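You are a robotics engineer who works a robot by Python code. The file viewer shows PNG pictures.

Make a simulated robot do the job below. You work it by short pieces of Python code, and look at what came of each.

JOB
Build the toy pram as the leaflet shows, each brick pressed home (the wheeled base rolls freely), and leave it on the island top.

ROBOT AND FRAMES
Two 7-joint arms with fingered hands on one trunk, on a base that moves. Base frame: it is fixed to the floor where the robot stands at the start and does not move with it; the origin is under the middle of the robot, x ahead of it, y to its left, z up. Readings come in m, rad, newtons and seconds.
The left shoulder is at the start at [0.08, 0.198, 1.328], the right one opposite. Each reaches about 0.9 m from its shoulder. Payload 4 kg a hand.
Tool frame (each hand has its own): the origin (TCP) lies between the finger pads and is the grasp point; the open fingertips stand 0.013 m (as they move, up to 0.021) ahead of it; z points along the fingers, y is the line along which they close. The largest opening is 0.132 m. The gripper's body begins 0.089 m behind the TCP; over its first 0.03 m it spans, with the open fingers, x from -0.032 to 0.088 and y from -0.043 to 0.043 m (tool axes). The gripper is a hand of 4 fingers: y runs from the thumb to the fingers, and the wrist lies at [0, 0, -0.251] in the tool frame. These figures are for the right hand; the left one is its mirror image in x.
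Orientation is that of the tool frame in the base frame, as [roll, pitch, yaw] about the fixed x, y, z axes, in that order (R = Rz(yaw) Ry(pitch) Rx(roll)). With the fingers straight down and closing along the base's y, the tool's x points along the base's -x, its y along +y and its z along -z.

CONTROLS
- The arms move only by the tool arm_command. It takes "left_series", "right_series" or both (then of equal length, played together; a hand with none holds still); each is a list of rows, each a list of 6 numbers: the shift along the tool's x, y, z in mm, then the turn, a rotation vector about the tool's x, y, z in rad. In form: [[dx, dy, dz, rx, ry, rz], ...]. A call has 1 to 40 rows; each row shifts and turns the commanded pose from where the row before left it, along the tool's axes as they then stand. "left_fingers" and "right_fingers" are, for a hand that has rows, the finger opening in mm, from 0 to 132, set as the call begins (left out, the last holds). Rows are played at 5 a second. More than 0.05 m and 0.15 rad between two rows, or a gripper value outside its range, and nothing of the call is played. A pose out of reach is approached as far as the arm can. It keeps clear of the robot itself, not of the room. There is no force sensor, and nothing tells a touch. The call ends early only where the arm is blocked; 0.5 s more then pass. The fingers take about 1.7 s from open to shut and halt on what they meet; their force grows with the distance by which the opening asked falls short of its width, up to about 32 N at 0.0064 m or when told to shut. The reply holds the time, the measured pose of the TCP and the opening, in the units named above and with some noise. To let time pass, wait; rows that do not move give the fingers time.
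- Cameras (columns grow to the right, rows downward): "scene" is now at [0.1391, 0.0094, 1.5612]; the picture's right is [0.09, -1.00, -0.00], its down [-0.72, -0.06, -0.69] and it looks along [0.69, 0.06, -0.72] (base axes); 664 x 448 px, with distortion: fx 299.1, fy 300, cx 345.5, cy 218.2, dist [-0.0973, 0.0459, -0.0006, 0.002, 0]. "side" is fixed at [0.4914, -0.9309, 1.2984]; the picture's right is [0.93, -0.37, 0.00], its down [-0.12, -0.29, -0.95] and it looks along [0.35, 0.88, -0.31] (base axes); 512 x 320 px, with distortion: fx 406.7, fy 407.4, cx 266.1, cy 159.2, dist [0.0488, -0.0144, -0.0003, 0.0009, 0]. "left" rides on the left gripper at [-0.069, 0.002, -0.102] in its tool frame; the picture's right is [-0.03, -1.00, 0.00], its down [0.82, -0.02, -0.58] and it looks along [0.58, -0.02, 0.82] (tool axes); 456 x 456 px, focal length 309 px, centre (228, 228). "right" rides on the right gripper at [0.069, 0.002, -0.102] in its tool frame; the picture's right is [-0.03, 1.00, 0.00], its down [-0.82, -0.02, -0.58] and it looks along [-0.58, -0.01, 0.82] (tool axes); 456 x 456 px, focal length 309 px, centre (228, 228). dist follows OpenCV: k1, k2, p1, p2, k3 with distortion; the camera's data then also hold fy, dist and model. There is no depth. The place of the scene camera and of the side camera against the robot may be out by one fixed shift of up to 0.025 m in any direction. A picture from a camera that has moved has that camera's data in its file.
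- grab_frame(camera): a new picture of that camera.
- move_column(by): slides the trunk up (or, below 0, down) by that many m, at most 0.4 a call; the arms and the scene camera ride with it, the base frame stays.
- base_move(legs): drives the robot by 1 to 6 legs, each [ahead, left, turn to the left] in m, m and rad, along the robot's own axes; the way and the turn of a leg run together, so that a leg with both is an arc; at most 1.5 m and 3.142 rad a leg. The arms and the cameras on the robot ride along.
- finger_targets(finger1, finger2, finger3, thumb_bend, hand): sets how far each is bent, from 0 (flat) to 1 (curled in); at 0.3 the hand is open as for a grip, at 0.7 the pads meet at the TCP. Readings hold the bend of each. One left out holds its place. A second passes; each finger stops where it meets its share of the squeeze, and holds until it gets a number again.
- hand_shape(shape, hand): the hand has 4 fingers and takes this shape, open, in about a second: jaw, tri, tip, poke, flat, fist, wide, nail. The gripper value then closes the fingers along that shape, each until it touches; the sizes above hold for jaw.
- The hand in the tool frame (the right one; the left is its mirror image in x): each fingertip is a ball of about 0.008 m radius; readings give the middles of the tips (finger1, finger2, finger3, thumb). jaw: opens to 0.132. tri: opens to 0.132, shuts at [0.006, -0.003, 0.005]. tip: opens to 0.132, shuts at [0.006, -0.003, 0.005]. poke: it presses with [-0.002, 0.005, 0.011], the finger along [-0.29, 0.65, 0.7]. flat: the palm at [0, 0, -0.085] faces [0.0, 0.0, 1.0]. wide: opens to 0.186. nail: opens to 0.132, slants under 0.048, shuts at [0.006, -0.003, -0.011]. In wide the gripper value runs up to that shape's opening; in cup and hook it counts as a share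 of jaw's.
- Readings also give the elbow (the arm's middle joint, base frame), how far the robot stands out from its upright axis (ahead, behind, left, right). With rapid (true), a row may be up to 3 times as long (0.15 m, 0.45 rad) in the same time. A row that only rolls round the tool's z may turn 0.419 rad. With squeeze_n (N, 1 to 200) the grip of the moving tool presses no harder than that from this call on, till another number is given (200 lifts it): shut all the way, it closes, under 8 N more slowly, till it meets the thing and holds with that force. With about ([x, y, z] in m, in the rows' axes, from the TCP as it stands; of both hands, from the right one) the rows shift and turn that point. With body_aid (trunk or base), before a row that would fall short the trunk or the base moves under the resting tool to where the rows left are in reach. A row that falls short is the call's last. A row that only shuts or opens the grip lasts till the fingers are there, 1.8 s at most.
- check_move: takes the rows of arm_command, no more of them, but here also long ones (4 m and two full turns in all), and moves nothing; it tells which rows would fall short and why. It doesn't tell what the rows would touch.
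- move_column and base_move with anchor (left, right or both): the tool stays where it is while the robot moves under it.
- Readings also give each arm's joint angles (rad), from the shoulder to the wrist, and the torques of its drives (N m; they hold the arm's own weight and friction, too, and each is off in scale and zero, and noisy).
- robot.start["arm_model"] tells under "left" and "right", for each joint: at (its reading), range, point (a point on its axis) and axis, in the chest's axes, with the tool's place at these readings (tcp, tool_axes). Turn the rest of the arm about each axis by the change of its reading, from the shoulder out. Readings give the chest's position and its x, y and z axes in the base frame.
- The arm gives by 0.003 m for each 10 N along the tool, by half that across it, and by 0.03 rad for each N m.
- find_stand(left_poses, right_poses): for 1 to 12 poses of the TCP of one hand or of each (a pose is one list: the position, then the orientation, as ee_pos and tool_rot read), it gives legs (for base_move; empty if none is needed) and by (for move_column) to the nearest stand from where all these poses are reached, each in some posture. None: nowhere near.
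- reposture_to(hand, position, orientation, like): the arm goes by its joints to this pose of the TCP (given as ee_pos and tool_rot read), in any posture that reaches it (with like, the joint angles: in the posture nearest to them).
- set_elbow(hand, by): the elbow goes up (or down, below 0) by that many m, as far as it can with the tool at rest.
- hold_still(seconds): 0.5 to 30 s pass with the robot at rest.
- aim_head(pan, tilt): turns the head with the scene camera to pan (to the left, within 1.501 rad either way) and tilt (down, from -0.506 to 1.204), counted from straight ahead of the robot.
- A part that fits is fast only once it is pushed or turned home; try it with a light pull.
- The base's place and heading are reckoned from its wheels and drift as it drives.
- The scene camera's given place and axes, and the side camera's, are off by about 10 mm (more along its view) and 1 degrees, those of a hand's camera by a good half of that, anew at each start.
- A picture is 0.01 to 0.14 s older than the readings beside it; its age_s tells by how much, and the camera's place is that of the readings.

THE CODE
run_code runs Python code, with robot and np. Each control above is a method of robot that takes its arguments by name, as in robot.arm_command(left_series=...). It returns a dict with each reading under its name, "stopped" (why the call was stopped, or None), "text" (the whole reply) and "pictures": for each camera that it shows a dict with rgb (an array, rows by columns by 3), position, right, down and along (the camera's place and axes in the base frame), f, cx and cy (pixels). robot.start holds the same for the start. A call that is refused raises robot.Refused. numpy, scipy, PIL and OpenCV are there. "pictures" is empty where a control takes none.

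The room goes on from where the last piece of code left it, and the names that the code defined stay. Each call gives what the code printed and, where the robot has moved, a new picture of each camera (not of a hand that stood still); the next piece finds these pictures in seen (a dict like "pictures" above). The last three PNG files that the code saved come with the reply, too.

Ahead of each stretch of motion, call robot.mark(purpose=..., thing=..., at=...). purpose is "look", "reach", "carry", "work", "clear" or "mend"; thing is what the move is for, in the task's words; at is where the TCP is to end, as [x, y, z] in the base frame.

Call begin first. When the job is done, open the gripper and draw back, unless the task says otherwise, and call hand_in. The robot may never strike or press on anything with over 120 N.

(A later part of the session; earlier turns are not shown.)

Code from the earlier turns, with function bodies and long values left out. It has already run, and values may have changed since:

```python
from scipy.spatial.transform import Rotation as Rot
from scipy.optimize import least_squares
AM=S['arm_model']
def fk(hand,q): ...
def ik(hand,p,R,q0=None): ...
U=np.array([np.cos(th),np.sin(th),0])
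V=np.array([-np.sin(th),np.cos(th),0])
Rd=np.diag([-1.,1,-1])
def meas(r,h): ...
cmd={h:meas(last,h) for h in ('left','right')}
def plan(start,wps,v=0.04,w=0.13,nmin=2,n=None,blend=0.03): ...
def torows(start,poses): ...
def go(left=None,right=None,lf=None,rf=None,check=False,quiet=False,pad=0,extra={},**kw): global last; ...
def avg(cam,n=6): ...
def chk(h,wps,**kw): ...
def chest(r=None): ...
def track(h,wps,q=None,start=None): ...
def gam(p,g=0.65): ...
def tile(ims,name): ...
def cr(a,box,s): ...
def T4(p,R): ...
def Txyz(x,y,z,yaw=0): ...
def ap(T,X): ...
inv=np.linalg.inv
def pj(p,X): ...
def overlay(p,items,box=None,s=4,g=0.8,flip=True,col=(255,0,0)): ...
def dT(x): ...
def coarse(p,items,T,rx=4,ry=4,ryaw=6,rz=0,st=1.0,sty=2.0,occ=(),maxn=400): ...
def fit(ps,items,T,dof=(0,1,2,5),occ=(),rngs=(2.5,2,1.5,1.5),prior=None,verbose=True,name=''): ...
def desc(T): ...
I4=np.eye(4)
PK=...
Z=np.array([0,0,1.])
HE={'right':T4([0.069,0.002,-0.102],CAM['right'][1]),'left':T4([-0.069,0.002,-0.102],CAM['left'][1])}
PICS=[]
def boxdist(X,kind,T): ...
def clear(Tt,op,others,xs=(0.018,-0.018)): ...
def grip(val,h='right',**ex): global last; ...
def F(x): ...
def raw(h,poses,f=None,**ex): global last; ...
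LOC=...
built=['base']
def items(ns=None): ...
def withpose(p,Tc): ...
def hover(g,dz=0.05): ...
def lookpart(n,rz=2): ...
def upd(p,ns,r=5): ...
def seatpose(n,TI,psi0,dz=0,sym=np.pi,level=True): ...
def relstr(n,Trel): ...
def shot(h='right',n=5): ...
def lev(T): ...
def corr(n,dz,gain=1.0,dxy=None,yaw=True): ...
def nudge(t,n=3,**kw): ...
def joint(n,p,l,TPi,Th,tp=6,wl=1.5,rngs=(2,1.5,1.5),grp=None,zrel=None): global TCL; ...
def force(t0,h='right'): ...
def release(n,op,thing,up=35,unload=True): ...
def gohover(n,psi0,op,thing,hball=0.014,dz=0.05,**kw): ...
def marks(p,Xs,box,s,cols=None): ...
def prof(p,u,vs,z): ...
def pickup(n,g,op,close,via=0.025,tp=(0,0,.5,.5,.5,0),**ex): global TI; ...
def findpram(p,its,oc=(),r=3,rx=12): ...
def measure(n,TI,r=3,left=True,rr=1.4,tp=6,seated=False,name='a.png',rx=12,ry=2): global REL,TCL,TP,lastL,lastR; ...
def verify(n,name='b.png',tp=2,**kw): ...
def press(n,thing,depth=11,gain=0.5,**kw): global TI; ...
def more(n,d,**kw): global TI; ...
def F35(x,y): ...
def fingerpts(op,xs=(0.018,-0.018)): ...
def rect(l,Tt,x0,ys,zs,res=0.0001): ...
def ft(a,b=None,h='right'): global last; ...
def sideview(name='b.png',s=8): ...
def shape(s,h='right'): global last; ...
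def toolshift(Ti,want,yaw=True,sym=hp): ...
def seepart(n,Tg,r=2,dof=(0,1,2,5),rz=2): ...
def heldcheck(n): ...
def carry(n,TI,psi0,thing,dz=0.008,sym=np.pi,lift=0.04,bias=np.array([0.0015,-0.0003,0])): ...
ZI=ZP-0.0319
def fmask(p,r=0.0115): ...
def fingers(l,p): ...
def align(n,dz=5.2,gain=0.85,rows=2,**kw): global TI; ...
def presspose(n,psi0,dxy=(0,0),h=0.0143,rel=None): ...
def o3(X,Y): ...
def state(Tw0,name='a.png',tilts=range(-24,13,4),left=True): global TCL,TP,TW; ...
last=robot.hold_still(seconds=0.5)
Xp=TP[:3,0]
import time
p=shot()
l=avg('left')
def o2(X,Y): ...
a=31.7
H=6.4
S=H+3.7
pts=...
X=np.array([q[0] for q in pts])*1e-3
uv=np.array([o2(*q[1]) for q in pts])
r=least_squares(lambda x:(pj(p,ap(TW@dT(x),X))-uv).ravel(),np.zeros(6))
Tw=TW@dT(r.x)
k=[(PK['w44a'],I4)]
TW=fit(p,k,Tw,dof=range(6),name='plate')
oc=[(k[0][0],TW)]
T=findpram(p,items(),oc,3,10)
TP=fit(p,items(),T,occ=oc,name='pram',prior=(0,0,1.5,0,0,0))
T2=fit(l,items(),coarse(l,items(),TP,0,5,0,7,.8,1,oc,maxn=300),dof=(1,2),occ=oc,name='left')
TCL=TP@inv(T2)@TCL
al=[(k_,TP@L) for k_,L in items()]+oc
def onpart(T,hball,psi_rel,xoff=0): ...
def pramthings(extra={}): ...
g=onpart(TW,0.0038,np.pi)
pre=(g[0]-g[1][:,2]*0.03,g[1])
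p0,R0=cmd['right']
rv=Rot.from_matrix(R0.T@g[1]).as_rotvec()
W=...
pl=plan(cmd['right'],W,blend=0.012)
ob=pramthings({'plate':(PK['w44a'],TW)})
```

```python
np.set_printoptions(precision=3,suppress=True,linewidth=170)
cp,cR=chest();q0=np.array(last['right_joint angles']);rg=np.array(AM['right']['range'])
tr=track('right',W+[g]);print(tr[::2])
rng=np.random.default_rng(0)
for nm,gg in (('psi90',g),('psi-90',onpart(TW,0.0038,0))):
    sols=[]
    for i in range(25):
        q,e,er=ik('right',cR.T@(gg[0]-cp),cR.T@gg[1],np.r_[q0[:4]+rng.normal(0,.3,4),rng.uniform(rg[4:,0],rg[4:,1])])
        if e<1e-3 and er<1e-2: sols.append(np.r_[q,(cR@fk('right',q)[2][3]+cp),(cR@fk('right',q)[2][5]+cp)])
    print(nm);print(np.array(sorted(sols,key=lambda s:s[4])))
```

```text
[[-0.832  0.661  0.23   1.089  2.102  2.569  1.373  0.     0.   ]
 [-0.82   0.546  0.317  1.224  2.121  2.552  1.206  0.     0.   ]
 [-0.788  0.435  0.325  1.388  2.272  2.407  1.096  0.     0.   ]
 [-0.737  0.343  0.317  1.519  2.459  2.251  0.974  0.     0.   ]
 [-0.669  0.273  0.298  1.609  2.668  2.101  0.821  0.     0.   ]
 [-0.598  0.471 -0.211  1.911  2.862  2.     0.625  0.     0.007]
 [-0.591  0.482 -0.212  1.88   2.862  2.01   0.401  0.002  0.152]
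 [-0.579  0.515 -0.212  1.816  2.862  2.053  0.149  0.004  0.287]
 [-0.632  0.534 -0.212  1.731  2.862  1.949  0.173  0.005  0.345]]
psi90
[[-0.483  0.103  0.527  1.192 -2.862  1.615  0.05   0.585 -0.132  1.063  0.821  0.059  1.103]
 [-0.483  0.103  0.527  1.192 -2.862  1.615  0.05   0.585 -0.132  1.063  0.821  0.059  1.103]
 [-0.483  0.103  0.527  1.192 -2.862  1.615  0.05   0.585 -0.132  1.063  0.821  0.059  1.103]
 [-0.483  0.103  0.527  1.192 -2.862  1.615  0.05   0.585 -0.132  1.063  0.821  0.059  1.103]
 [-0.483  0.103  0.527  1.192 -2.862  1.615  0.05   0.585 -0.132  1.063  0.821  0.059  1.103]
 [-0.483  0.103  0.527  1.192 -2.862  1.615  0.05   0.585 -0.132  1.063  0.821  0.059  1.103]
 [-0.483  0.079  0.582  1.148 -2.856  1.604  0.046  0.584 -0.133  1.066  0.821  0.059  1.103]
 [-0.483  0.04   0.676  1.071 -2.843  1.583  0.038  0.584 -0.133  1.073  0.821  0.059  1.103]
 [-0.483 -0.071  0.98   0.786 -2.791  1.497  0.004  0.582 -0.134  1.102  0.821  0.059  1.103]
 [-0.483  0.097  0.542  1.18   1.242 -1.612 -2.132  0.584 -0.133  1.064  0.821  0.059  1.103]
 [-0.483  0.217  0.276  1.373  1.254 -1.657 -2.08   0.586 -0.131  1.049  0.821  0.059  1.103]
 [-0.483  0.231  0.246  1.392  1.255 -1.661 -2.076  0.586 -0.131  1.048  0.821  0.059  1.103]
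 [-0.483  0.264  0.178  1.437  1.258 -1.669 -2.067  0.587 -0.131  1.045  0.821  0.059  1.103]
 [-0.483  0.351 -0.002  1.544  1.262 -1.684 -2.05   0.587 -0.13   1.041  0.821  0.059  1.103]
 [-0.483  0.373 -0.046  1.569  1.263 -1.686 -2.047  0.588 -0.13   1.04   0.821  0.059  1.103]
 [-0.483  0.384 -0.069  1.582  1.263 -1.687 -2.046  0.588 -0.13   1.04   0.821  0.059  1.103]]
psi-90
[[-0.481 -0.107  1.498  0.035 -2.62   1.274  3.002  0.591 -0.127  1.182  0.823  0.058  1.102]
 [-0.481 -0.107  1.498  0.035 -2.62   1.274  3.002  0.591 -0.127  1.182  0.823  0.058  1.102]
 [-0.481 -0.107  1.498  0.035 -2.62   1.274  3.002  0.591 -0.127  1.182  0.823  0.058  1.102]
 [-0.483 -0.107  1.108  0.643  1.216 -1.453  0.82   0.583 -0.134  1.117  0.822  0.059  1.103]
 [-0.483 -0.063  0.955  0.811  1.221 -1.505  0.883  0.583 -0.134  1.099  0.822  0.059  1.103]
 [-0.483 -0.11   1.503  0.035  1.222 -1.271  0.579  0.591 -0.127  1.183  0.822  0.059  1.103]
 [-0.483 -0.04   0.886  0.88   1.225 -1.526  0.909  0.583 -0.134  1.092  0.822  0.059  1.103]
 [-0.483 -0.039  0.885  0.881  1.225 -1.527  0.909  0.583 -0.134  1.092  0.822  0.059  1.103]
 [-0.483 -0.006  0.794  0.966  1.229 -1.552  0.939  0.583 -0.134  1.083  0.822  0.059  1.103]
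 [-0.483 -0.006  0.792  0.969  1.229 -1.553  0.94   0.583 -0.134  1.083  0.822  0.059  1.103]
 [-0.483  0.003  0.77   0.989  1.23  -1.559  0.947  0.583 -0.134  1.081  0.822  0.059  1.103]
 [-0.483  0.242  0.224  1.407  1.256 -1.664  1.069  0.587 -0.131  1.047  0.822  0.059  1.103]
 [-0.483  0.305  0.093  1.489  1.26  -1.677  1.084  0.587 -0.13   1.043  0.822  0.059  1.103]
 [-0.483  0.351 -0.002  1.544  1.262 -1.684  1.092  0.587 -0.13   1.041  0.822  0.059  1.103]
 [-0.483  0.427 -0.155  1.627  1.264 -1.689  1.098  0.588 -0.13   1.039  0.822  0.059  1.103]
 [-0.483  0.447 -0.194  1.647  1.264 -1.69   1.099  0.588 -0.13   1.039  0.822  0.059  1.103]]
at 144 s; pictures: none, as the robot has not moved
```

```python
for q in PICS:
    if q.get('hand')=='right': print(round(q['t'],1),np.round(q['tips']*1000,1).tolist())
def tiltR(a,T=None):   # psi=90 on the pram, wrist leaning a degrees toward +X
    T=TP if T is None else T
    return T[:3,:3]@Rot.from_euler('y',np.radians(a)).as_matrix()@Rot.from_euler('z',np.pi).as_matrix()@Rd
for a in (20,25,30):
    R=tiltR(a);c=ap(TW,np.array([-0.018,0,0.0032]));g=(c-R@np.array([-0.018,0,0.005]),R);pre=(g[0]-R[:,2]*0.022,R)
    rv=Rot.from_matrix(R0.T@R).as_rotvec()
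    W=[(p0+[0,0,0.03],R0@Rot.from_rotvec(rv*0.05).as_matrix()),(ap(TP,np.array([-0.008,-0.010,0.074])),R0@Rot.from_rotvec(rv*0.7).as_matrix()),pre]
    print(a,chk('right',W+[g],blend=0.012),track('right',W+[g])[-1],min(clear(T4(*q),0.082,ob)[0] for q in plan(cmd['right'],W+[g],blend=0.012)))
```

```text
13.2 [[17.8, 73.5, 4.4], [-18.0, 74.2, 5.2], [-18.5, -74.6, 4.6], [18.0, -74.2, 5.2]]
16.9 [[17.8, 50.3, 6.6], [-17.6, 51.0, 6.9], [-18.6, -49.6, 5.7], [17.9, -49.7, 5.0]]
18.9 [[17.8, 50.3, 6.6], [-17.6, 51.0, 6.9], [-18.6, -49.6, 5.7], [17.9, -49.7, 5.0]]
20.2 [[17.8, 37.0, 5.2], [-18.2, 36.5, 5.0], [-18.7, -37.1, 4.7], [17.6, -35.9, 4.8]]
23.8 [[17.8, 37.0, 5.2], [-18.2, 36.5, 5.0], [-18.0, -36.6, 4.9], [17.6, -35.9, 4.8]]
24.8 [[17.8, 37.0, 5.2], [-18.2, 36.5, 5.0], [-18.0, -36.6, 4.9], [17.6, -35.9, 4.8]]
27.5 [[17.7, 48.4, 4.7], [-17.3, 49.0, 5.5], [-18.5, -48.8, 5.0], [17.2, -48.7, 5.2]]
32.2 [[17.9, 32.3, 4.7], [-18.2, 31.8, 6.4], [-18.1, -32.0, 5.4], [17.7, -31.6, 5.5]]
34.8 [[18.5, 16.0, 4.2], [-18.5, 16.2, 3.8], [-18.3, -17.2, 4.6], [17.5, -16.7, 4.0]]
37.5 [[18.5, 16.0, 4.2], [-18.5, 16.2, 3.8], [-18.3, -17.2, 4.6], [17.5, -16.7, 4.0]]
37.5 [[18.5, 16.0, 4.2], [-18.5, 16.2, 3.8], [-18.3, -17.2, 4.6], [17.5, -16.7, 4.0]]
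37.5 [[18.5, 16.0, 4.2], [-18.5, 16.2, 3.8], [-18.3, -17.2, 4.6], [17.5, -16.7, 4.0]]
38.5 [[18.5, 16.0, 4.2], [-18.5, 16.2, 3.8], [-18.3, -17.2, 4.6], [17.5, -16.7, 4.0]]
39.4 [[18.5, 16.0, 4.2], [-18.5, 16.2, 3.8], [-18.3, -17.2, 4.6], [17.5, -16.7, 4.0]]
40.4 [[18.5, 16.0, 4.2], [-18.5, 16.2, 3.8], [-18.3, -17.2, 4.6], [17.5, -16.7, 4.0]]
41.5 [[18.5, 16.0, 4.2], [-18.5, 16.2, 3.8], [-18.3, -17.2, 4.6], [17.5, -16.7, 4.0]]
44.8 [[17.9, 31.2, 5.6], [-18.2, 31.2, 5.3], [-17.8, -31.1, 5.1], [17.8, -31.7, 5.7]]
48.5 [[17.9, 31.2, 5.6], [-18.2, 31.2, 5.3], [-17.8, -31.1, 5.1], [17.8, -31.7, 5.7]]
53.6 [[17.5, 28.0, 5.0], [-18.4, 35.5, 5.6], [-17.8, -35.5, 5.4], [17.8, -29.2, 5.3]]
58.7 [[18.3, 30.9, 5.3], [-17.8, 33.3, 5.6], [-17.5, -33.4, 6.0], [18.7, -30.8, 5.4]]
59.4 [[18.3, 30.9, 5.3], [-17.8, 33.3, 5.6], [-17.5, -33.4, 6.0], [18.7, -30.8, 5.4]]
61.2 [[18.3, 30.9, 5.3], [-18.1, 34.1, 4.6], [-17.5, -32.3, 4.6], [18.7, -30.8, 5.4]]
62.1 [[18.3, 30.9, 5.3], [-18.1, 34.1, 4.6], [-17.5, -32.3, 4.6], [18.7, -30.8, 5.4]]
66.3 [[18.1, 45.3, 5.5], [-17.5, 46.3, 6.3], [-18.9, -45.7, 5.2], [18.1, -46.5, 4.8]]
69.5 [[18.4, 42.1, 5.6], [-19.0, 43.6, 4.9], [-18.1, -41.7, 5.0], [17.6, -43.1, 4.7]]
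70.9 [[18.4, 41.3, 5.5], [-17.7, 40.9, 4.8], [-18.1, -41.4, 4.8], [18.0, -41.3, 4.6]]
71.8 [[18.0, 28.9, 3.8], [-17.5, 27.2, 2.4], [-17.4, -28.9, 4.4], [17.4, -29.2, 3.1]]
72.9 [[17.7, 21.9, 4.6], [-18.0, 19.6, 3.5], [-17.9, -20.3, 2.9], [18.5, -28.2, 5.5]]
74.1 [[18.0, 41.4, 4.9], [-17.5, 39.7, 5.0], [-17.1, -40.2, 4.4], [17.7, -41.1, 5.1]]
76.1 [[18.5, 42.9, 4.7], [-17.2, 42.7, 5.3], [-18.1, -42.9, 4.3], [17.9, -43.1, 5.1]]
77.2 [[18.7, 34.2, 4.5], [-18.0, 35.6, 4.4], [-18.4, -35.9, 4.7], [18.5, -35.1, 5.2]]
79.1 [[18.5, 32.5, 5.1], [-18.1, 32.9, 4.9], [-18.1, -33.3, 5.0], [18.4, -32.3, 5.3]]
80.5 [[17.8, 42.3, 4.2], [-18.4, 43.1, 5.7], [-17.4, -42.2, 4.8], [18.2, -42.5, 5.2]]
81.6 [[17.7, 37.4, 4.8], [-17.7, 38.2, 5.1], [-17.8, -37.8, 5.1], [17.8, -36.3, 5.2]]
82.8 [[17.0, 38.3, 5.4], [-18.5, 35.9, 5.5], [-18.3, -37.0, 5.3], [17.8, -36.3, 5.2]]
90.2 [[17.7, 32.9, 16.5], [-17.8, 18.2, 16.2], [-18.2, -18.5, 16.0], [18.9, 23.4, 2.0]]
97.9 [[18.2, 37.4, 5.3], [-18.5, 37.2, 4.9], [-18.1, -37.9, 5.2], [18.1, -40.9, 4.4]]
99.0 [[18.2, 36.2, 4.9], [-18.0, 35.6, 4.5], [-17.3, -36.3, 4.8], [18.0, -36.0, 4.9]]
99.9 [[17.9, 32.1, 5.1], [-17.6, 29.9, 5.3], [-17.9, -34.9, 4.5], [18.4, -34.2, 5.7]]
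101.0 [[18.2, 30.4, 5.5], [-17.6, 29.9, 5.3], [-18.2, -33.9, 5.0], [18.1, -31.4, 4.8]]
104.1 [[17.7, 25.3, 4.7], [-18.1, 24.5, 5.5], [-18.1, -26.2, 4.3], [17.7, -26.4, 5.4]]
107.7 [[17.6, 63.8, 4.9], [-18.9, 64.4, 4.7], [-18.2, -63.7, 4.9], [18.7, -63.7, 5.3]]
110.1 [[18.1, 30.5, 16.4], [-18.5, 31.7, 17.3], [-18.3, -37.7, 15.8], [18.1, 21.6, 3.4]]
111.8 [[18.1, 30.5, 16.4], [-17.9, 18.8, 16.2], [-17.1, -21.7, 16.3], [18.1, 21.6, 3.4]]
113.8 [[18.1, 30.5, 16.4], [-17.9, 18.8, 16.2], [-17.1, -21.7, 16.3], [18.1, 21.6, 3.4]]
115.1 [[18.1, 30.5, 16.4], [-17.9, 18.8, 16.2], [-17.1, -21.7, 16.3], [18.1, 21.6, 3.4]]
116.1 [[18.1, 30.5, 16.4], [-17.9, 18.8, 16.2], [-17.1, -21.7, 16.3], [18.1, 21.6, 3.4]]
117.5 [[18.1, 30.5, 16.4], [-17.9, 18.8, 16.2], [-17.1, -21.7, 16.3], [18.1, 21.6, 3.4]]
119.5 [[18.3, 72.4, 5.7], [-17.8, 72.3, 6.2], [-18.6, -71.4, 5.7], [18.0, -71.0, 6.7]]
124.1 [[18.0, 20.0, 5.4], [-18.3, 27.7, 6.2], [-17.7, -31.8, 6.5], [17.3, -25.8, 5.3]]
124.1 [[18.0, 20.0, 5.4], [-18.3, 27.7, 6.2], [-17.7, -31.8, 6.5], [17.3, -25.8, 5.3]]
136.4 [[18.2, 2.6, 4.4], [-17.9, 10.0, 0.8], [-17.8, -10.8, -0.2], [18.4, -5.3, 4.9]]
141.5 [[17.9, 14.7, 5.2], [-18.3, 20.8, 6.5], [-18.1, -16.6, 6.0], [18.2, -15.6, 4.7]]
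142.8 [[17.9, 14.7, 5.2], [-17.4, 15.7, 4.5], [-18.1, -16.6, 6.0], [18.2, -15.6, 4.7]]
144.4 [[18.5, 58.1, 4.4], [-18.2, 57.7, 5.0], [-18.7, -57.9, 5.2], [17.9, -58.3, 5.8]]
20 (15, 'every row is in reach') [-0.664  0.455  0.32   1.216  2.647  2.18   0.02   0.     0.   ] (8.7, 'plate')
25 (15, 'every row is in reach') [-0.634  0.42   0.287  1.291  2.761  2.107  0.048  0.     0.   ] (8.7, 'plate')
30 (15, 'every row is in reach') [-0.603  0.504  0.01   1.504  2.862  2.06   0.063  0.     0.   ] (8.7, 'plate')
at 144 s; pictures: scene, side
```

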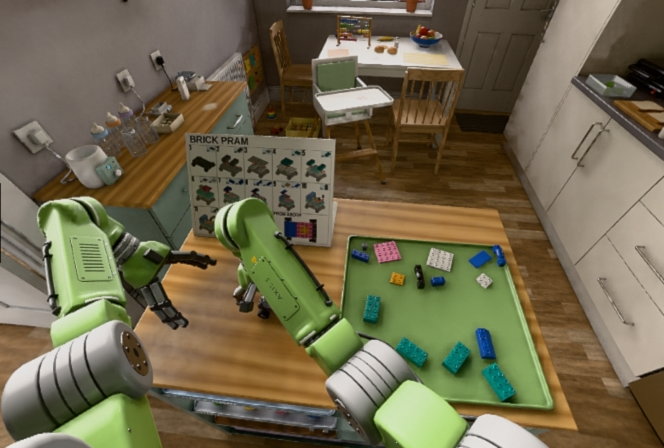

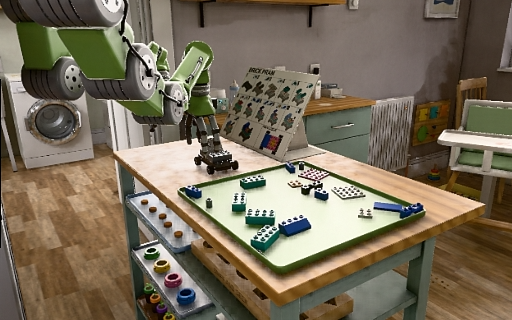

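```python
R=tiltR(25);c=ap(TW,np.array([-0.018,0,0.0032]));g=(c-R@np.array([-0.018,0,0.005])+[0.001,-0.0003,0.0005],R);pre=(g[0]-R[:,2]*0.022,R)
rv=Rot.from_matrix(R0.T@R).as_rotvec()
W=[(p0+[0,0,0.03],R0@Rot.from_rotvec(rv*0.05).as_matrix()),(ap(TP,np.array([-0.008,-0.010,0.074])),R0@Rot.from_rotvec(rv*0.7).as_matrix()),pre,g]
robot.mark(purpose='mend',thing='white 4x4 plate',at=F(g[0]))
go(right=W,rf=84,blend=0.012)
def plate2(Tg,r=4,name='a.png',n='w44a',pram=True):
    """6-dof pose of a loose part and of the pram from both hand cameras"""
    global TP,TCL,TW
    p=shot();fmask(p);k=[(PK[n],I4)]
    T=fit(p,k,coarse(p,k,Tg,r,r,2,2,1,1,maxn=250),dof=range(6),name='plate R');oc=[(k[0][0],T)]
    if pram:
        Tp=findpram(p,items(),oc,3,8);TP=fit(p,items(),Tp,occ=oc,name='pram R',prior=(0,0,1.5,0,0,0))
    l=withpose(avg('left'),TCL);fingers(l,p);T2=fit(l,items(),coarse(l,items(),TP,0,4,0,5,.8,1,oc,maxn=300),dof=(1,2),occ=oc,name='pram L');TCL=TP@inv(T2)@TCL;withpose(l,TCL)
    TW=fit([p,l],k,T,dof=range(6),name='plate RL',occ=[(k_,TP@L) for k_,L in items()])
    print('plate in pram',desc(inv(TP)@TW),'| in tool',desc(inv(p['tool'])@TW));print('tips in plate',np.round(ap(inv(TW)@p['tool'],p['tips'])*1000,1).tolist())
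    al=[(k_,TP@L) for k_,L in items()]+[(k[0][0],TW)];tile([overlay(q,al,s=None) for q in (p,l)],name);return p,l
p,l=plate2(TW)
```

```text
t 147.9 stopped None chest z 1.3374
right pos [0.79  0.247 0.951] uvz [0.824 0.078 0.951] err mm [-2.1   -0.915 -0.463] rot err [-0.002  0.001 -0.001] open 0.0814 q [-0.635, 0.431, 0.274, 1.312, 2.742, 2.14, 0.037]
plate R xyz [789.4 259.  937.4] rpy [ -0.4  48.3 -80.8] n 690 rms 0.53 found 0.91
pram R xyz [794.5 238.9 912.8] rpy [  0.    0.  -80.9] n 559 rms 0.52 found 0.85
pram L xyz [794.4 238.9 913.1] rpy [  0.    0.  -80.9] n 775 rms 0.57 found 0.94
plate RL xyz [789.5 258.9 937.5] rpy [ -0.2  48.5 -80.9] n 779 rms 0.58 found 0.97
plate in pram xyz [-20.5  -1.8  24.7] rpy [-0.2 48.5  0. ] | in tool xyz [-4.7 -1.6 17.2] rpy [179.8 -23.5  -0.2]
tips in plate [[15.9, -52.0, 19.5], [-17.0, -50.4, 5.8], [-17.3, 47.4, 6.1], [16.7, 48.6, 21.6]]
at 148 s; pictures: scene, right, side, a.png
```

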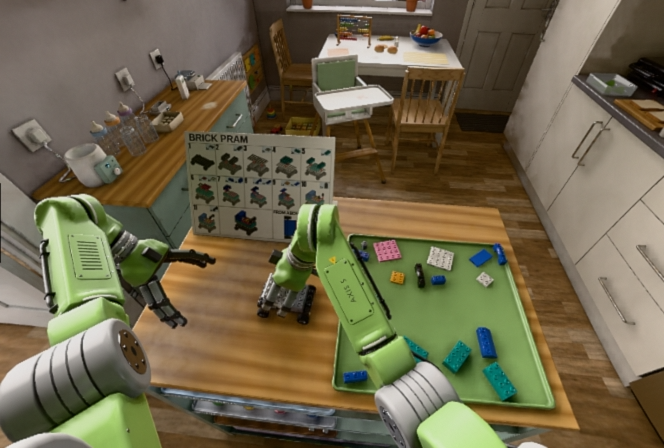

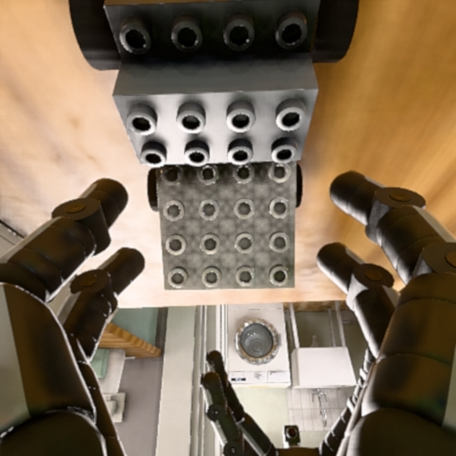

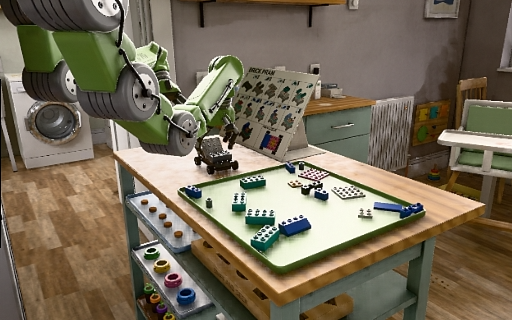

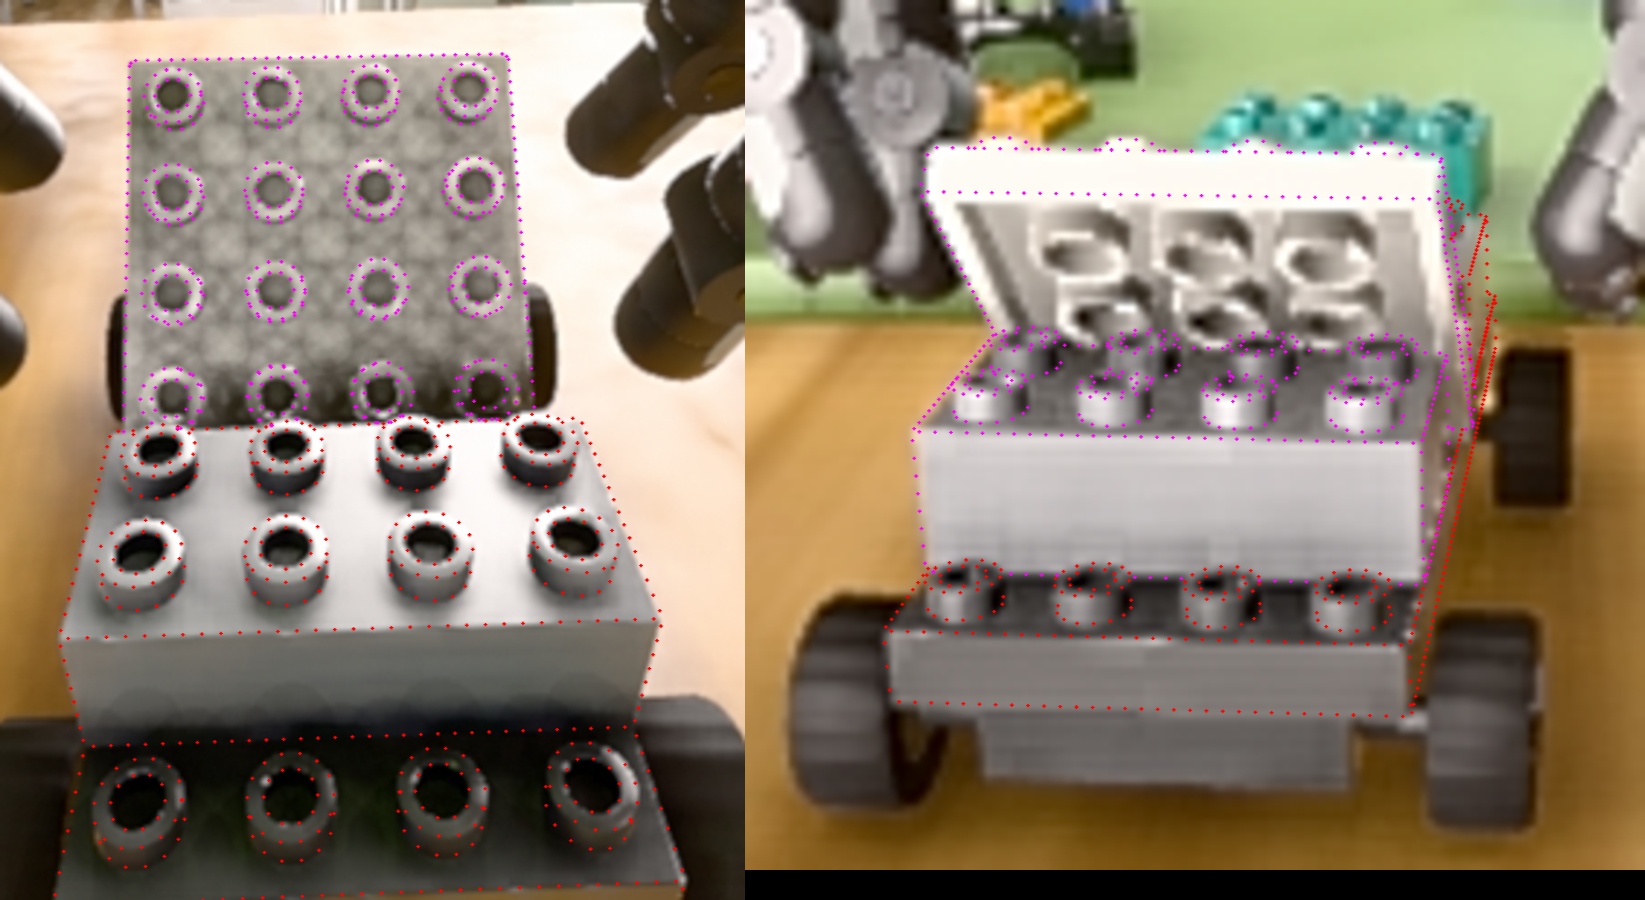

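```python
p0,R0=cmd['right'];t=(p0+TW[:3,:3]@np.array([-0.001,0.0014,-0.003]),R0)
raw('right',plan(cmd['right'],[t],n=2))
last=robot.finger_targets(finger2=0.57,finger3=0.57,hand='right');print(last['time_s'],last['right_fingertips'],last['right_bend'])
p,l=plate2(TW,r=3)
```

```text
t 148.6 stopped None chest z 1.3374
right pos [0.79  0.251 0.95 ] uvz [0.825 0.081 0.95 ] err mm [-2.811 -0.211 -0.619] rot err [-0.004  0.003  0.   ] open 0.0814 q [-0.639, 0.443, 0.267, 1.299, 2.747, 2.126, 0.045]
   torq [0.88, 10.06, 15.28, 5.56, 0.12, 0.13, -0.08]
149.5 [[0.0179, 0.0503, 0.0055], [-0.0175, 0.0384, 0.006], [-0.0184, -0.0362, 0.0056], [0.019, -0.0503, 0.0042]] [0.45, 0.52, 0.52, 0.45]
plate R xyz [789.2 259.3 936.9] rpy [ -0.2  47.4 -80.9] n 665 rms 0.52 found 0.91
pram R xyz [794.1 239.3 912.4] rpy [  0.    0.  -80.8] n 540 rms 0.53 found 0.85
pram L xyz [794.3 239.3 912.8] rpy [  0.    0.  -80.8] n 734 rms 0.57 found 0.94
plate RL xyz [789.2 259.3 936.9] rpy [ -0.1  47.5 -80.9] n 746 rms 0.56 found 0.97
plate in pram xyz [-20.5  -1.6  24.6] rpy [-0.1 47.5 -0.1] | in tool xyz [-2.1 -0.5 15.2] rpy [179.9 -22.5  -0.1]
tips in plate [[14.6, -50.9, 16.5], [-17.9, -38.9, 2.5], [-18.7, 35.7, 2.7], [15.3, 49.7, 18.4]]
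at 150 s; pictures: scene, right, side, a.png
```

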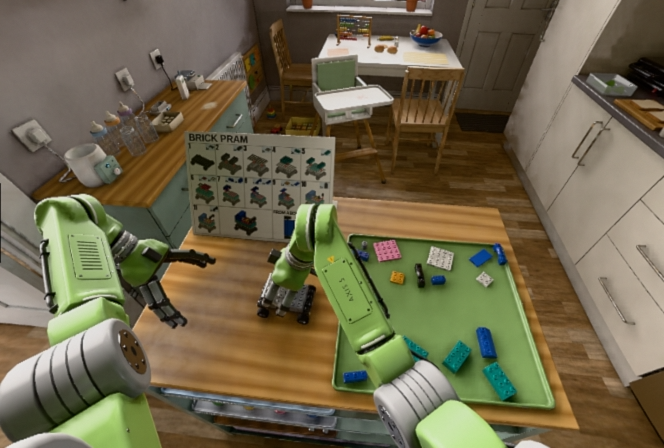

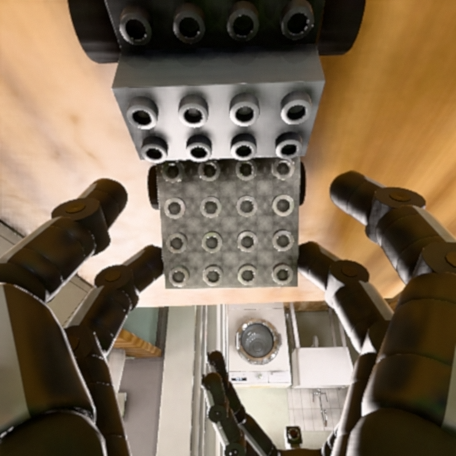

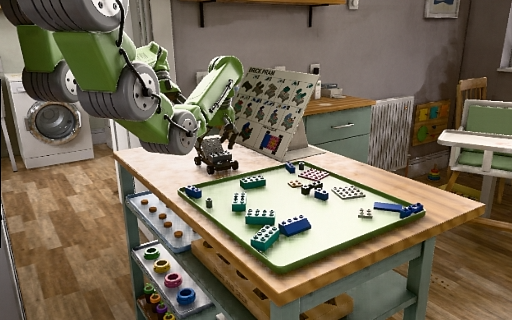

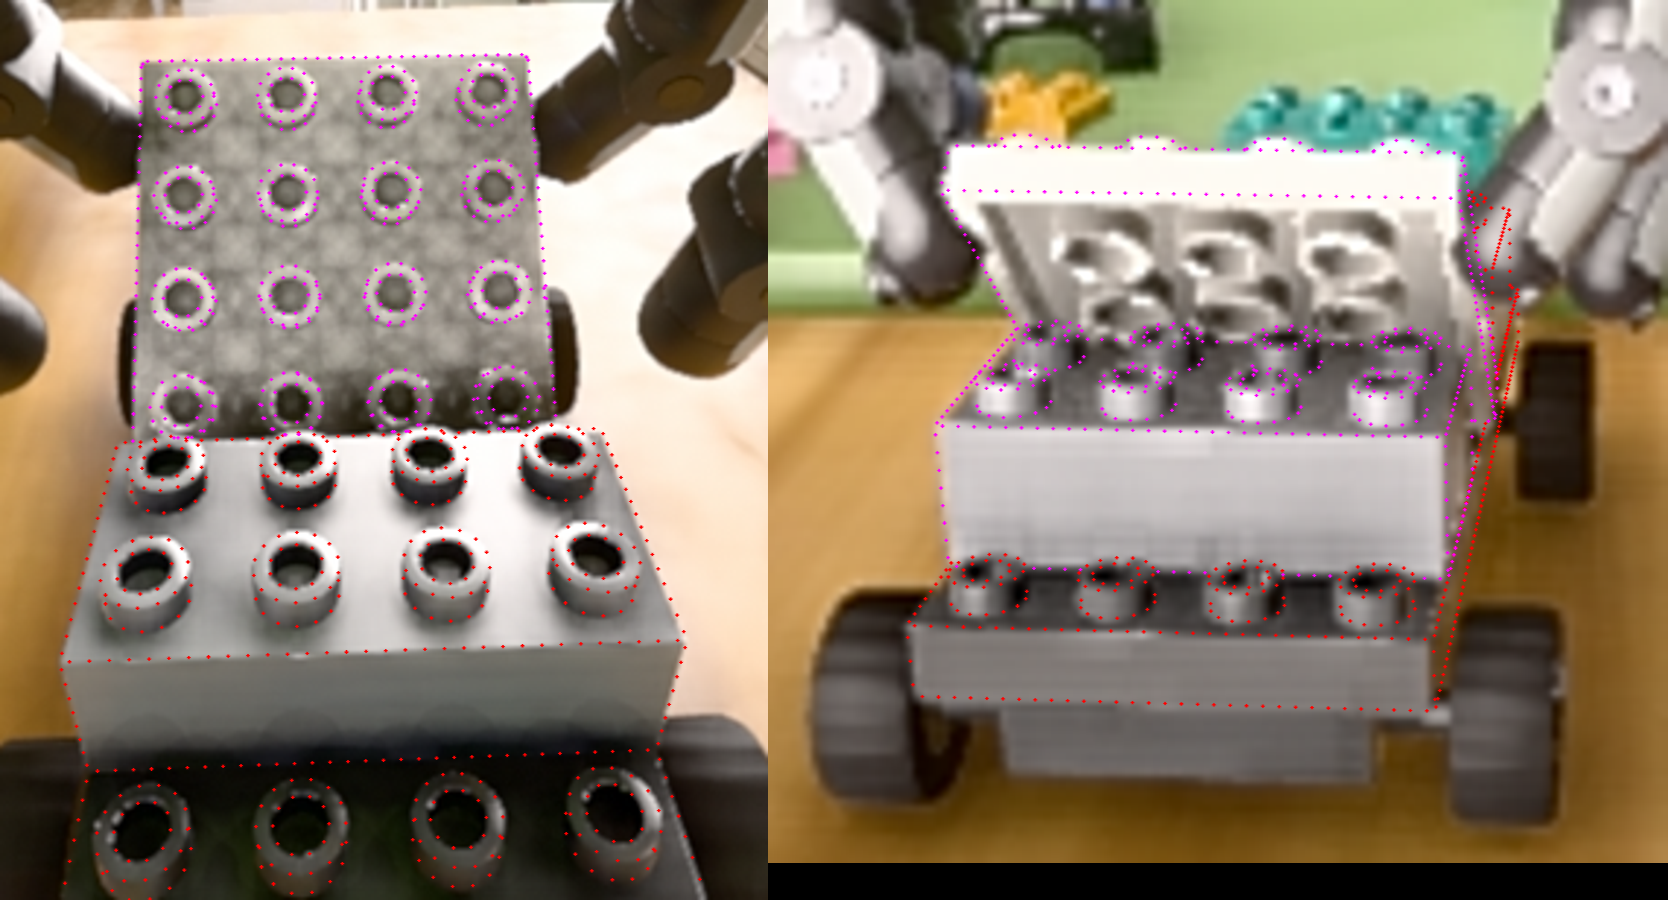

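```python
TI=inv(p['tool'])@TW;PIN=np.array([-0.018,0,0.005]);off=cmd['right'][0]-meas(last,'right')[0];print(off)
def pinpose(X,Y,Zz,a):
    R=tiltR(a);return ap(TP,np.array([X,Y,Zz])*1e-3)-R@PIN+[0.0017,0,0.0005],R
print(ap(inv(TP)@p['tool'],PIN)*1000)
W=[pinpose(-31,-2,51,19),pinpose(-42,-1,49,-3),pinpose(-50,-0.3,38,-12)]
for q in plan(cmd['right'],W,v=0.02,w=0.1,blend=0.006):
    Tq=inv(TP)@T4(*q)@TI;Xs=ap(Tq,np.array([[x,0,z] for x in np.linspace(-.0317,.0317,30) for z in (0,0.0064)]))
    print(desc(Tq),[round(float(boxdist(Xs,PK[m],LOC[m]).min()*1000),1) for m in built])
c=chk('right',W,v=0.02,w=0.1,blend=0.006);print(c)
if 'every row' in c[1]:
    robot.mark(purpose='carry',thing='white 4x4 plate',at=F(W[-1][0]));go(right=W,v=0.02,w=0.1,blend=0.006)
    p,l=plate2(T4(*meas(last,'right'))@TI,r=3)
```

```text
[0.003 0.    0.   ]
[-30.665  -2.082  40.574]
xyz [-19.9   0.8  29.4] rpy [-0.  45.3  0.1] [5.5, 4.4, 9.0]
xyz [-19.4   0.3  36.6] rpy [-0.  40.4  0.2] [12.9, 11.1, 7.3]
xyz [-21.    0.5  37.5] rpy [-0.1 34.7  0.2] [16.1, 12.2, 9.2]
xyz [-22.7   0.8  38.3] rpy [-0.1 29.   0.1] [19.5, 13.2, 11.6]
xyz [-24.3   1.1  39.4] rpy [-0.1 23.3  0.1] [23.3, 14.2, 13.5]
xyz [-26.8   1.4  38.3] rpy [-0.1 17.6  0.1] [25.2, 13.3, 15.7]
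xyz [-30.3   1.8  33.8] rpy [-0.1 12.8  0.1] [23.7, 9.1, 17.2]
xyz [-32.    1.9  31.8] rpy [-0.1 10.5  0.1] [22.8, 7.2, 18.2]
(8, 'every row is in reach')
t 151.7 stopped None chest z 1.3376
right pos [0.791 0.272 0.957] uvz [0.83  0.101 0.957] err mm [ 0.55  -0.323 -2.31 ] rot err [-0.005 -0.005 -0.001] open 0.0848 q [-0.862, 1.21, -0.075, 0.44, 2.251, 2.159, 0.134]
plate R xyz [791.4 271.1 941. ] rpy [  0.4  14.6 -80.7] n 631 rms 0.46 found 0.99
pram R xyz [795.8 238.  911.9] rpy [  0.    0.  -81.1] n 690 rms 0.45 found 0.82
pram L xyz [794.7 237.8 911.9] rpy [  0.    0.  -81.1] n 821 rms 0.54 found 0.92
plate RL xyz [791.4 271.  941.1] rpy [  0.4  14.1 -80.7] n 1143 rms 0.54 found 0.98
plate in pram xyz [-33.2   0.7  29.2] rpy [ 0.4 14.1  0.4] | in tool xyz [-2.4 -0.4 15.9] rpy [-179.9  -26.4   -0.1]
tips in plate [[13.4, -50.7, 18.4], [-18.0, -38.8, 2.2], [-18.8, 35.8, 2.1], [14.1, 49.9, 20.0]]
at 152 s; pictures: scene, right, side, a.png
```

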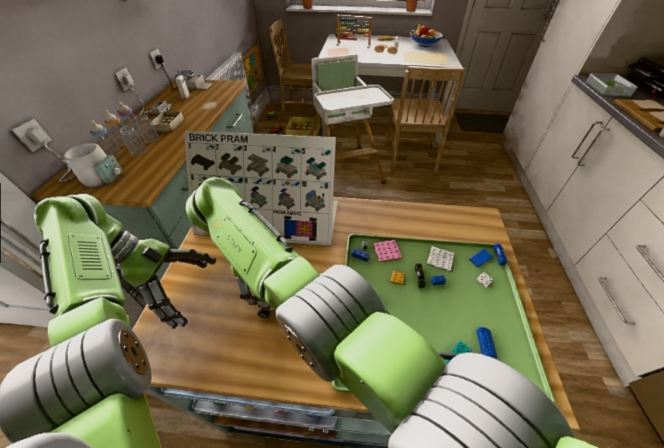

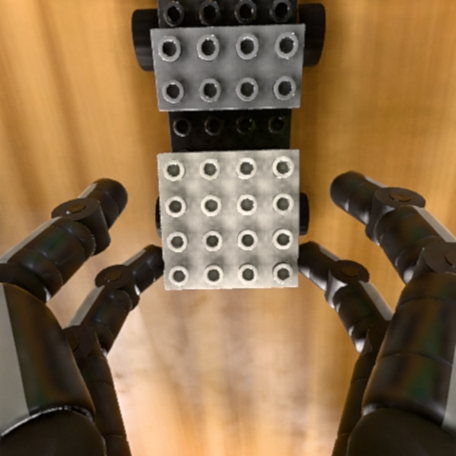

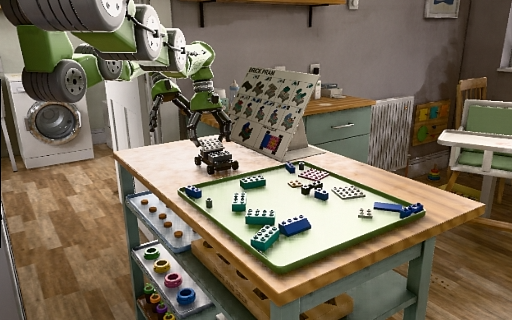

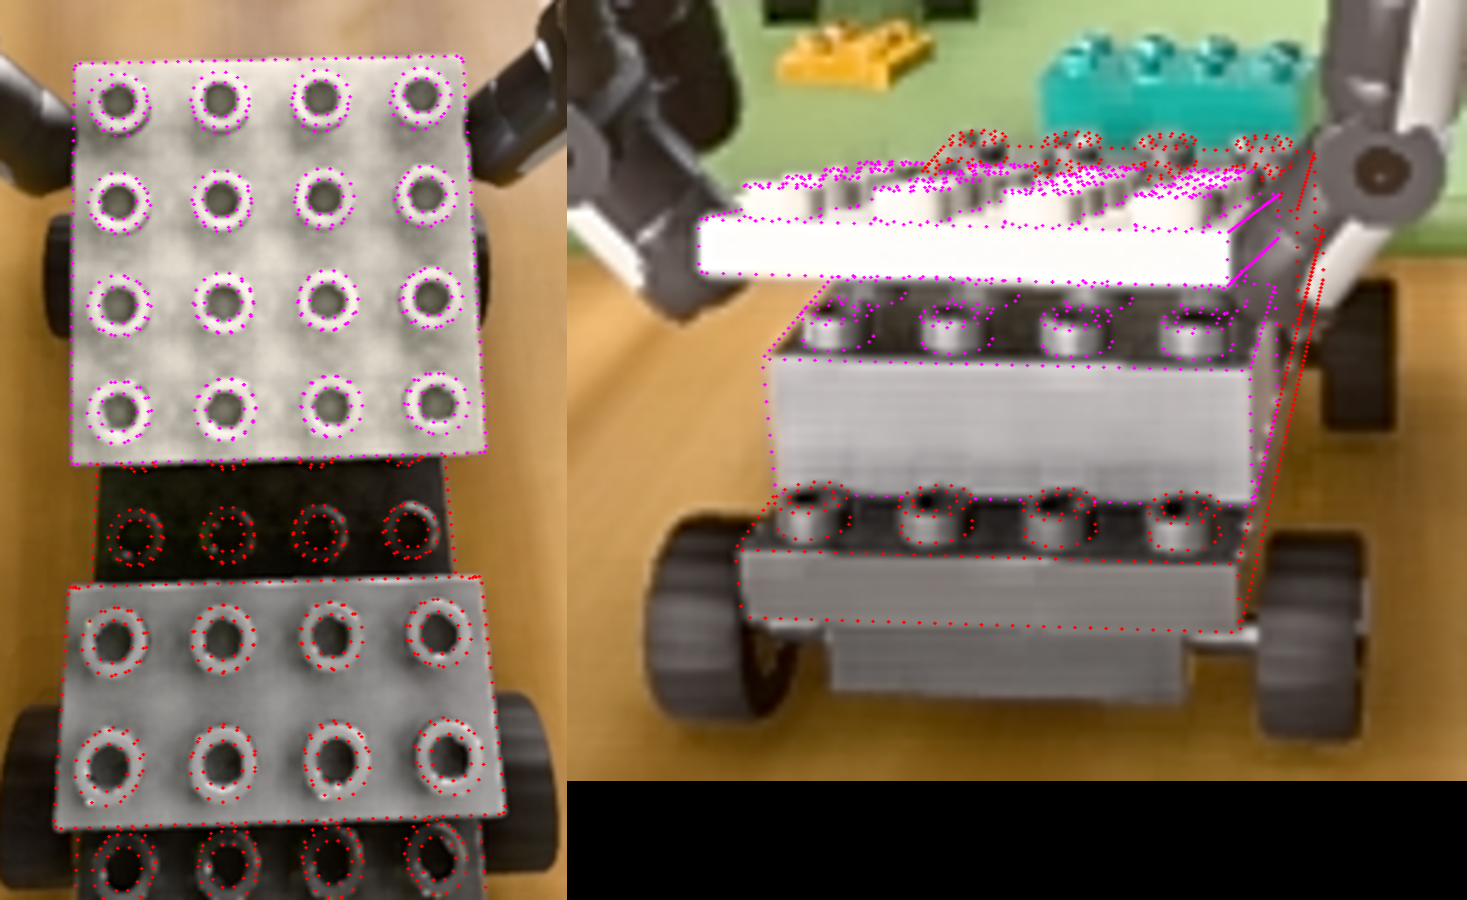

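```python
print(ap(inv(TP)@p['tool'],PIN)*1000)
def pinpose(X,Y,Zz,a,b=(0.0003,0,0.001)):
    R=tiltR(a);return ap(TP,np.array([X,Y,Zz])*1e-3)-R@PIN+b,R
W=[pinpose(-50,-1,30,-10,(-0.0003,0,0.002)),pinpose(-50.4,-1,26.5,-6,(0,0,0.0015)),pinpose(-50.4,-1,25.2,0)]
go(right=W,v=0.005,w=0.06,blend=0.001)
Tg=TP@LOC['w44a']@Txyz(0,0,0.0037);Tg=TP@Txyz(-0.032,0,0.0229)
p,l=plate2(Tg,r=3)
```

```text
[-50.795   0.166  36.586]
t 153.7 stopped None chest z 1.3376
right pos [0.789 0.27  0.942] uvz [0.828 0.1   0.942] err mm [-1.029 -0.164 -1.289] rot err [-0.006 -0.    -0.001] open 0.0848 q [-0.805, 0.82, 0.157, 0.829, 2.316, 2.271, 0.023]
plate R xyz [789.9 269.7 934.7] rpy [ -0.    0.1 -80.9] n 635 rms 0.41 found 0.99
pram R xyz [794.8 238.6 912.2] rpy [  0.    0.  -80.9] n 625 rms 0.49 found 0.77
pram L xyz [795.3 238.7 912.2] rpy [  0.    0.  -80.9] n 545 rms 0.63 found 0.93
plate RL xyz [789.9 269.6 934.8] rpy [  0.    0.  -80.9] n 1250 rms 0.50 found 0.99
plate in pram xyz [-31.3   0.   22.6] rpy [ 0.  0. -0.] | in tool xyz [ 0.2 -0.8  7. ] rpy [-179.9   -0.4   -0.2]
tips in plate [[17.5, -51.1, 1.7], [-17.5, -37.6, 0.7], [-18.5, 35.5, 1.3], [19.0, 49.5, 2.9]]
at 154 s; pictures: scene, right, side, a.png
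```

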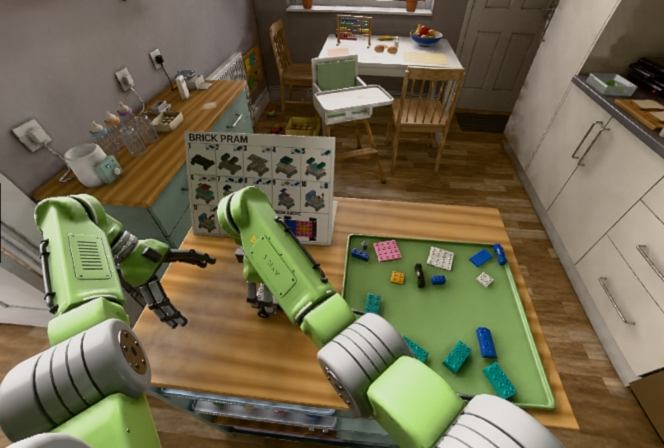

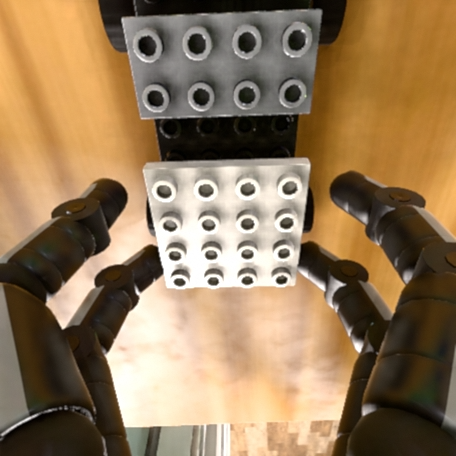

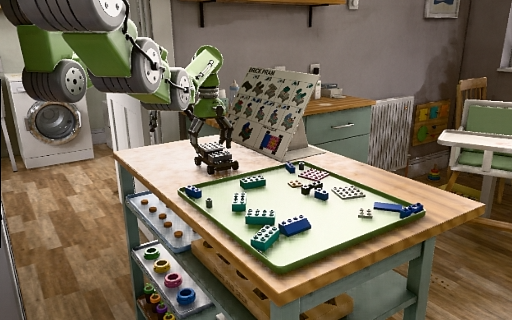

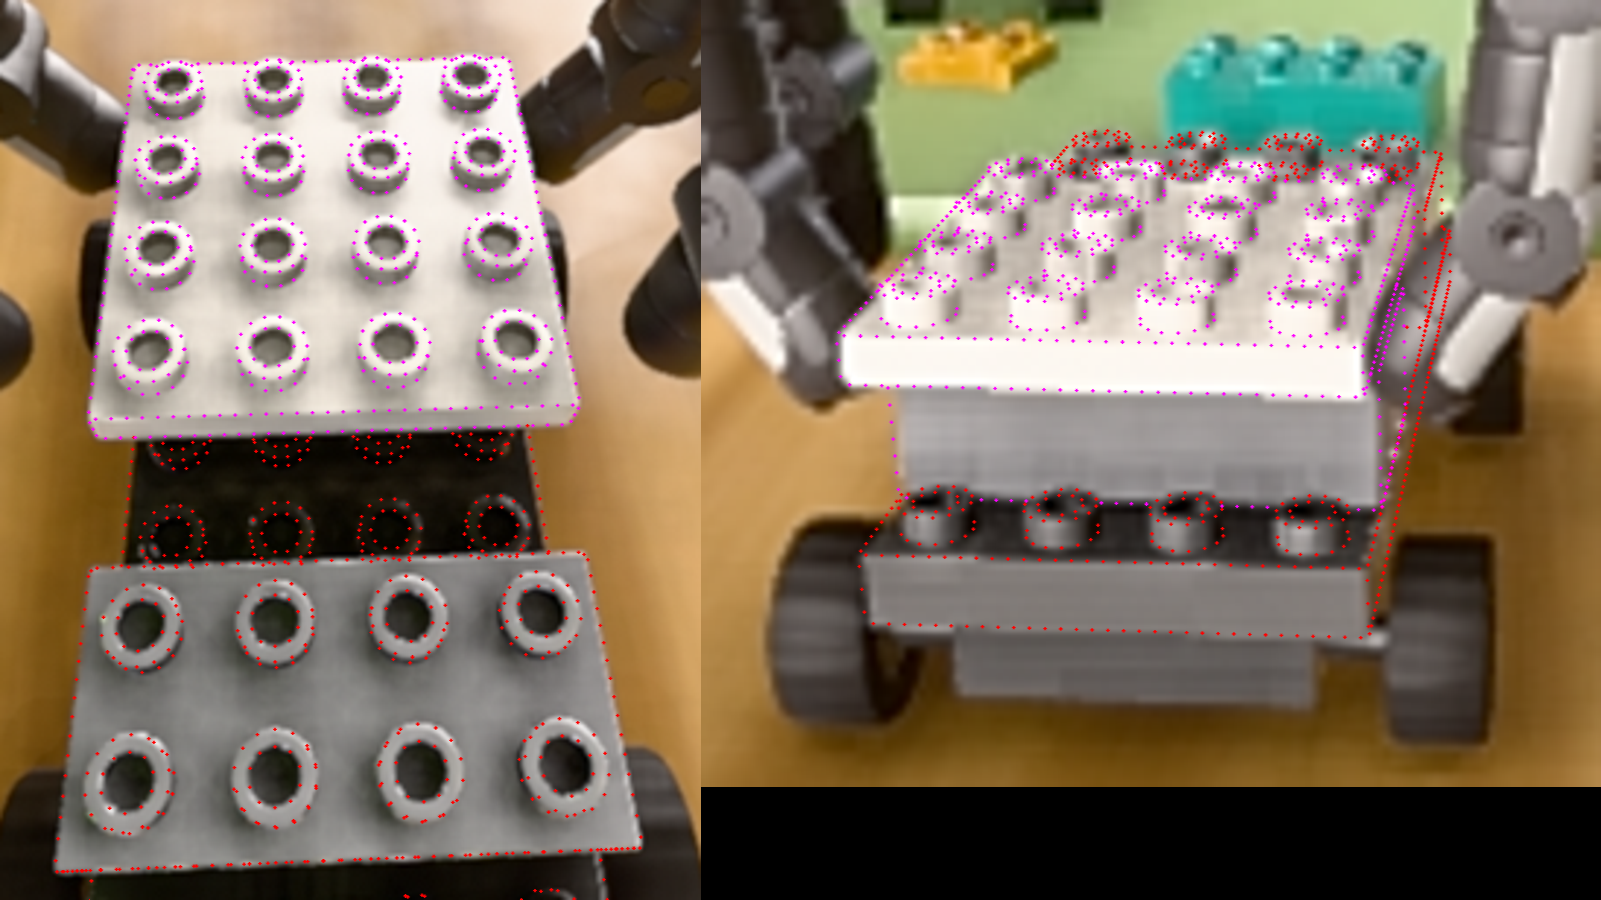

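```python
p0,R0=cmd['right'];Yp=TP[:3,1]
robot.mark(purpose='reach',thing='white 4x4 plate',at=F(p0+[0,0,0.004]))
raw('right',[(p0+Z*z*1e-3+Yp*y*1e-3,R0) for y,z in [(0,0),(0,0),(0.4,2),(0.8,4.0)]],f=72)
grip(46)
n='w44a';LOC[n]=Txyz(-0.032,0,0.0192)
TI=inv(T4(*meas(last,'right')))@TW
TI=measure(n,TI,rx=3,tp=2);print(np.round(ap(inv(TI),lastR['tips'])*1000,1).tolist())
```

```text
t 155.1 stopped None chest z 1.3376
right pos [0.79  0.27  0.946] uvz [0.829 0.1   0.946] err mm [-0.819 -0.19  -1.589] rot err [-0.006 -0.001 -0.001] open 0.0726 q [-0.803, 0.829, 0.157, 0.82, 2.311, 2.278, 0.017]
   torq [0.95, 13.4, 15.48, 4.89, -0.17, 0.05, -0.07]
t 156.6 stopped None chest z 1.3376
right pos [0.79  0.269 0.946] uvz [0.829 0.098 0.946] err mm [-0.819 -1.29  -1.289] rot err [-0.006 -0.003 -0.001] open 0.0565 q [-0.803, 0.822, 0.164, 0.827, 2.306, 2.285, 0.01]
[[0.0182, 0.0375, 0.0046], [-0.0171, 0.0377, 0.0051], [-0.0177, -0.0362, 0.0047], [0.0172, -0.0359, 0.0047]] [0.53, 0.53, 0.53, 0.53]
R only: dXYZ [0.64 0.05 4.13] rot [ 0.19  0.75 -0.02]
   joint n [620, 626, 406, 383] found [0.77, 0.99, 0.92, 0.99] rms 0.36
JOINT: dXYZ [0.52 0.05 3.65] rot [0.14 0.59 0.05] | in tool xyz [ 0.7 -0.   9.4] rpy [-180.    -0.9    0.1] | pram xyz [795.  236.8 913.6] rpy [  0.    0.  -81.2]
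[[17.5, -37.5, 5.1], [-17.8, -37.7, 4.0], [-18.5, 36.2, 4.3], [16.4, 35.9, 4.9]]
at 157 s; pictures: scene, right, side, a.png
```

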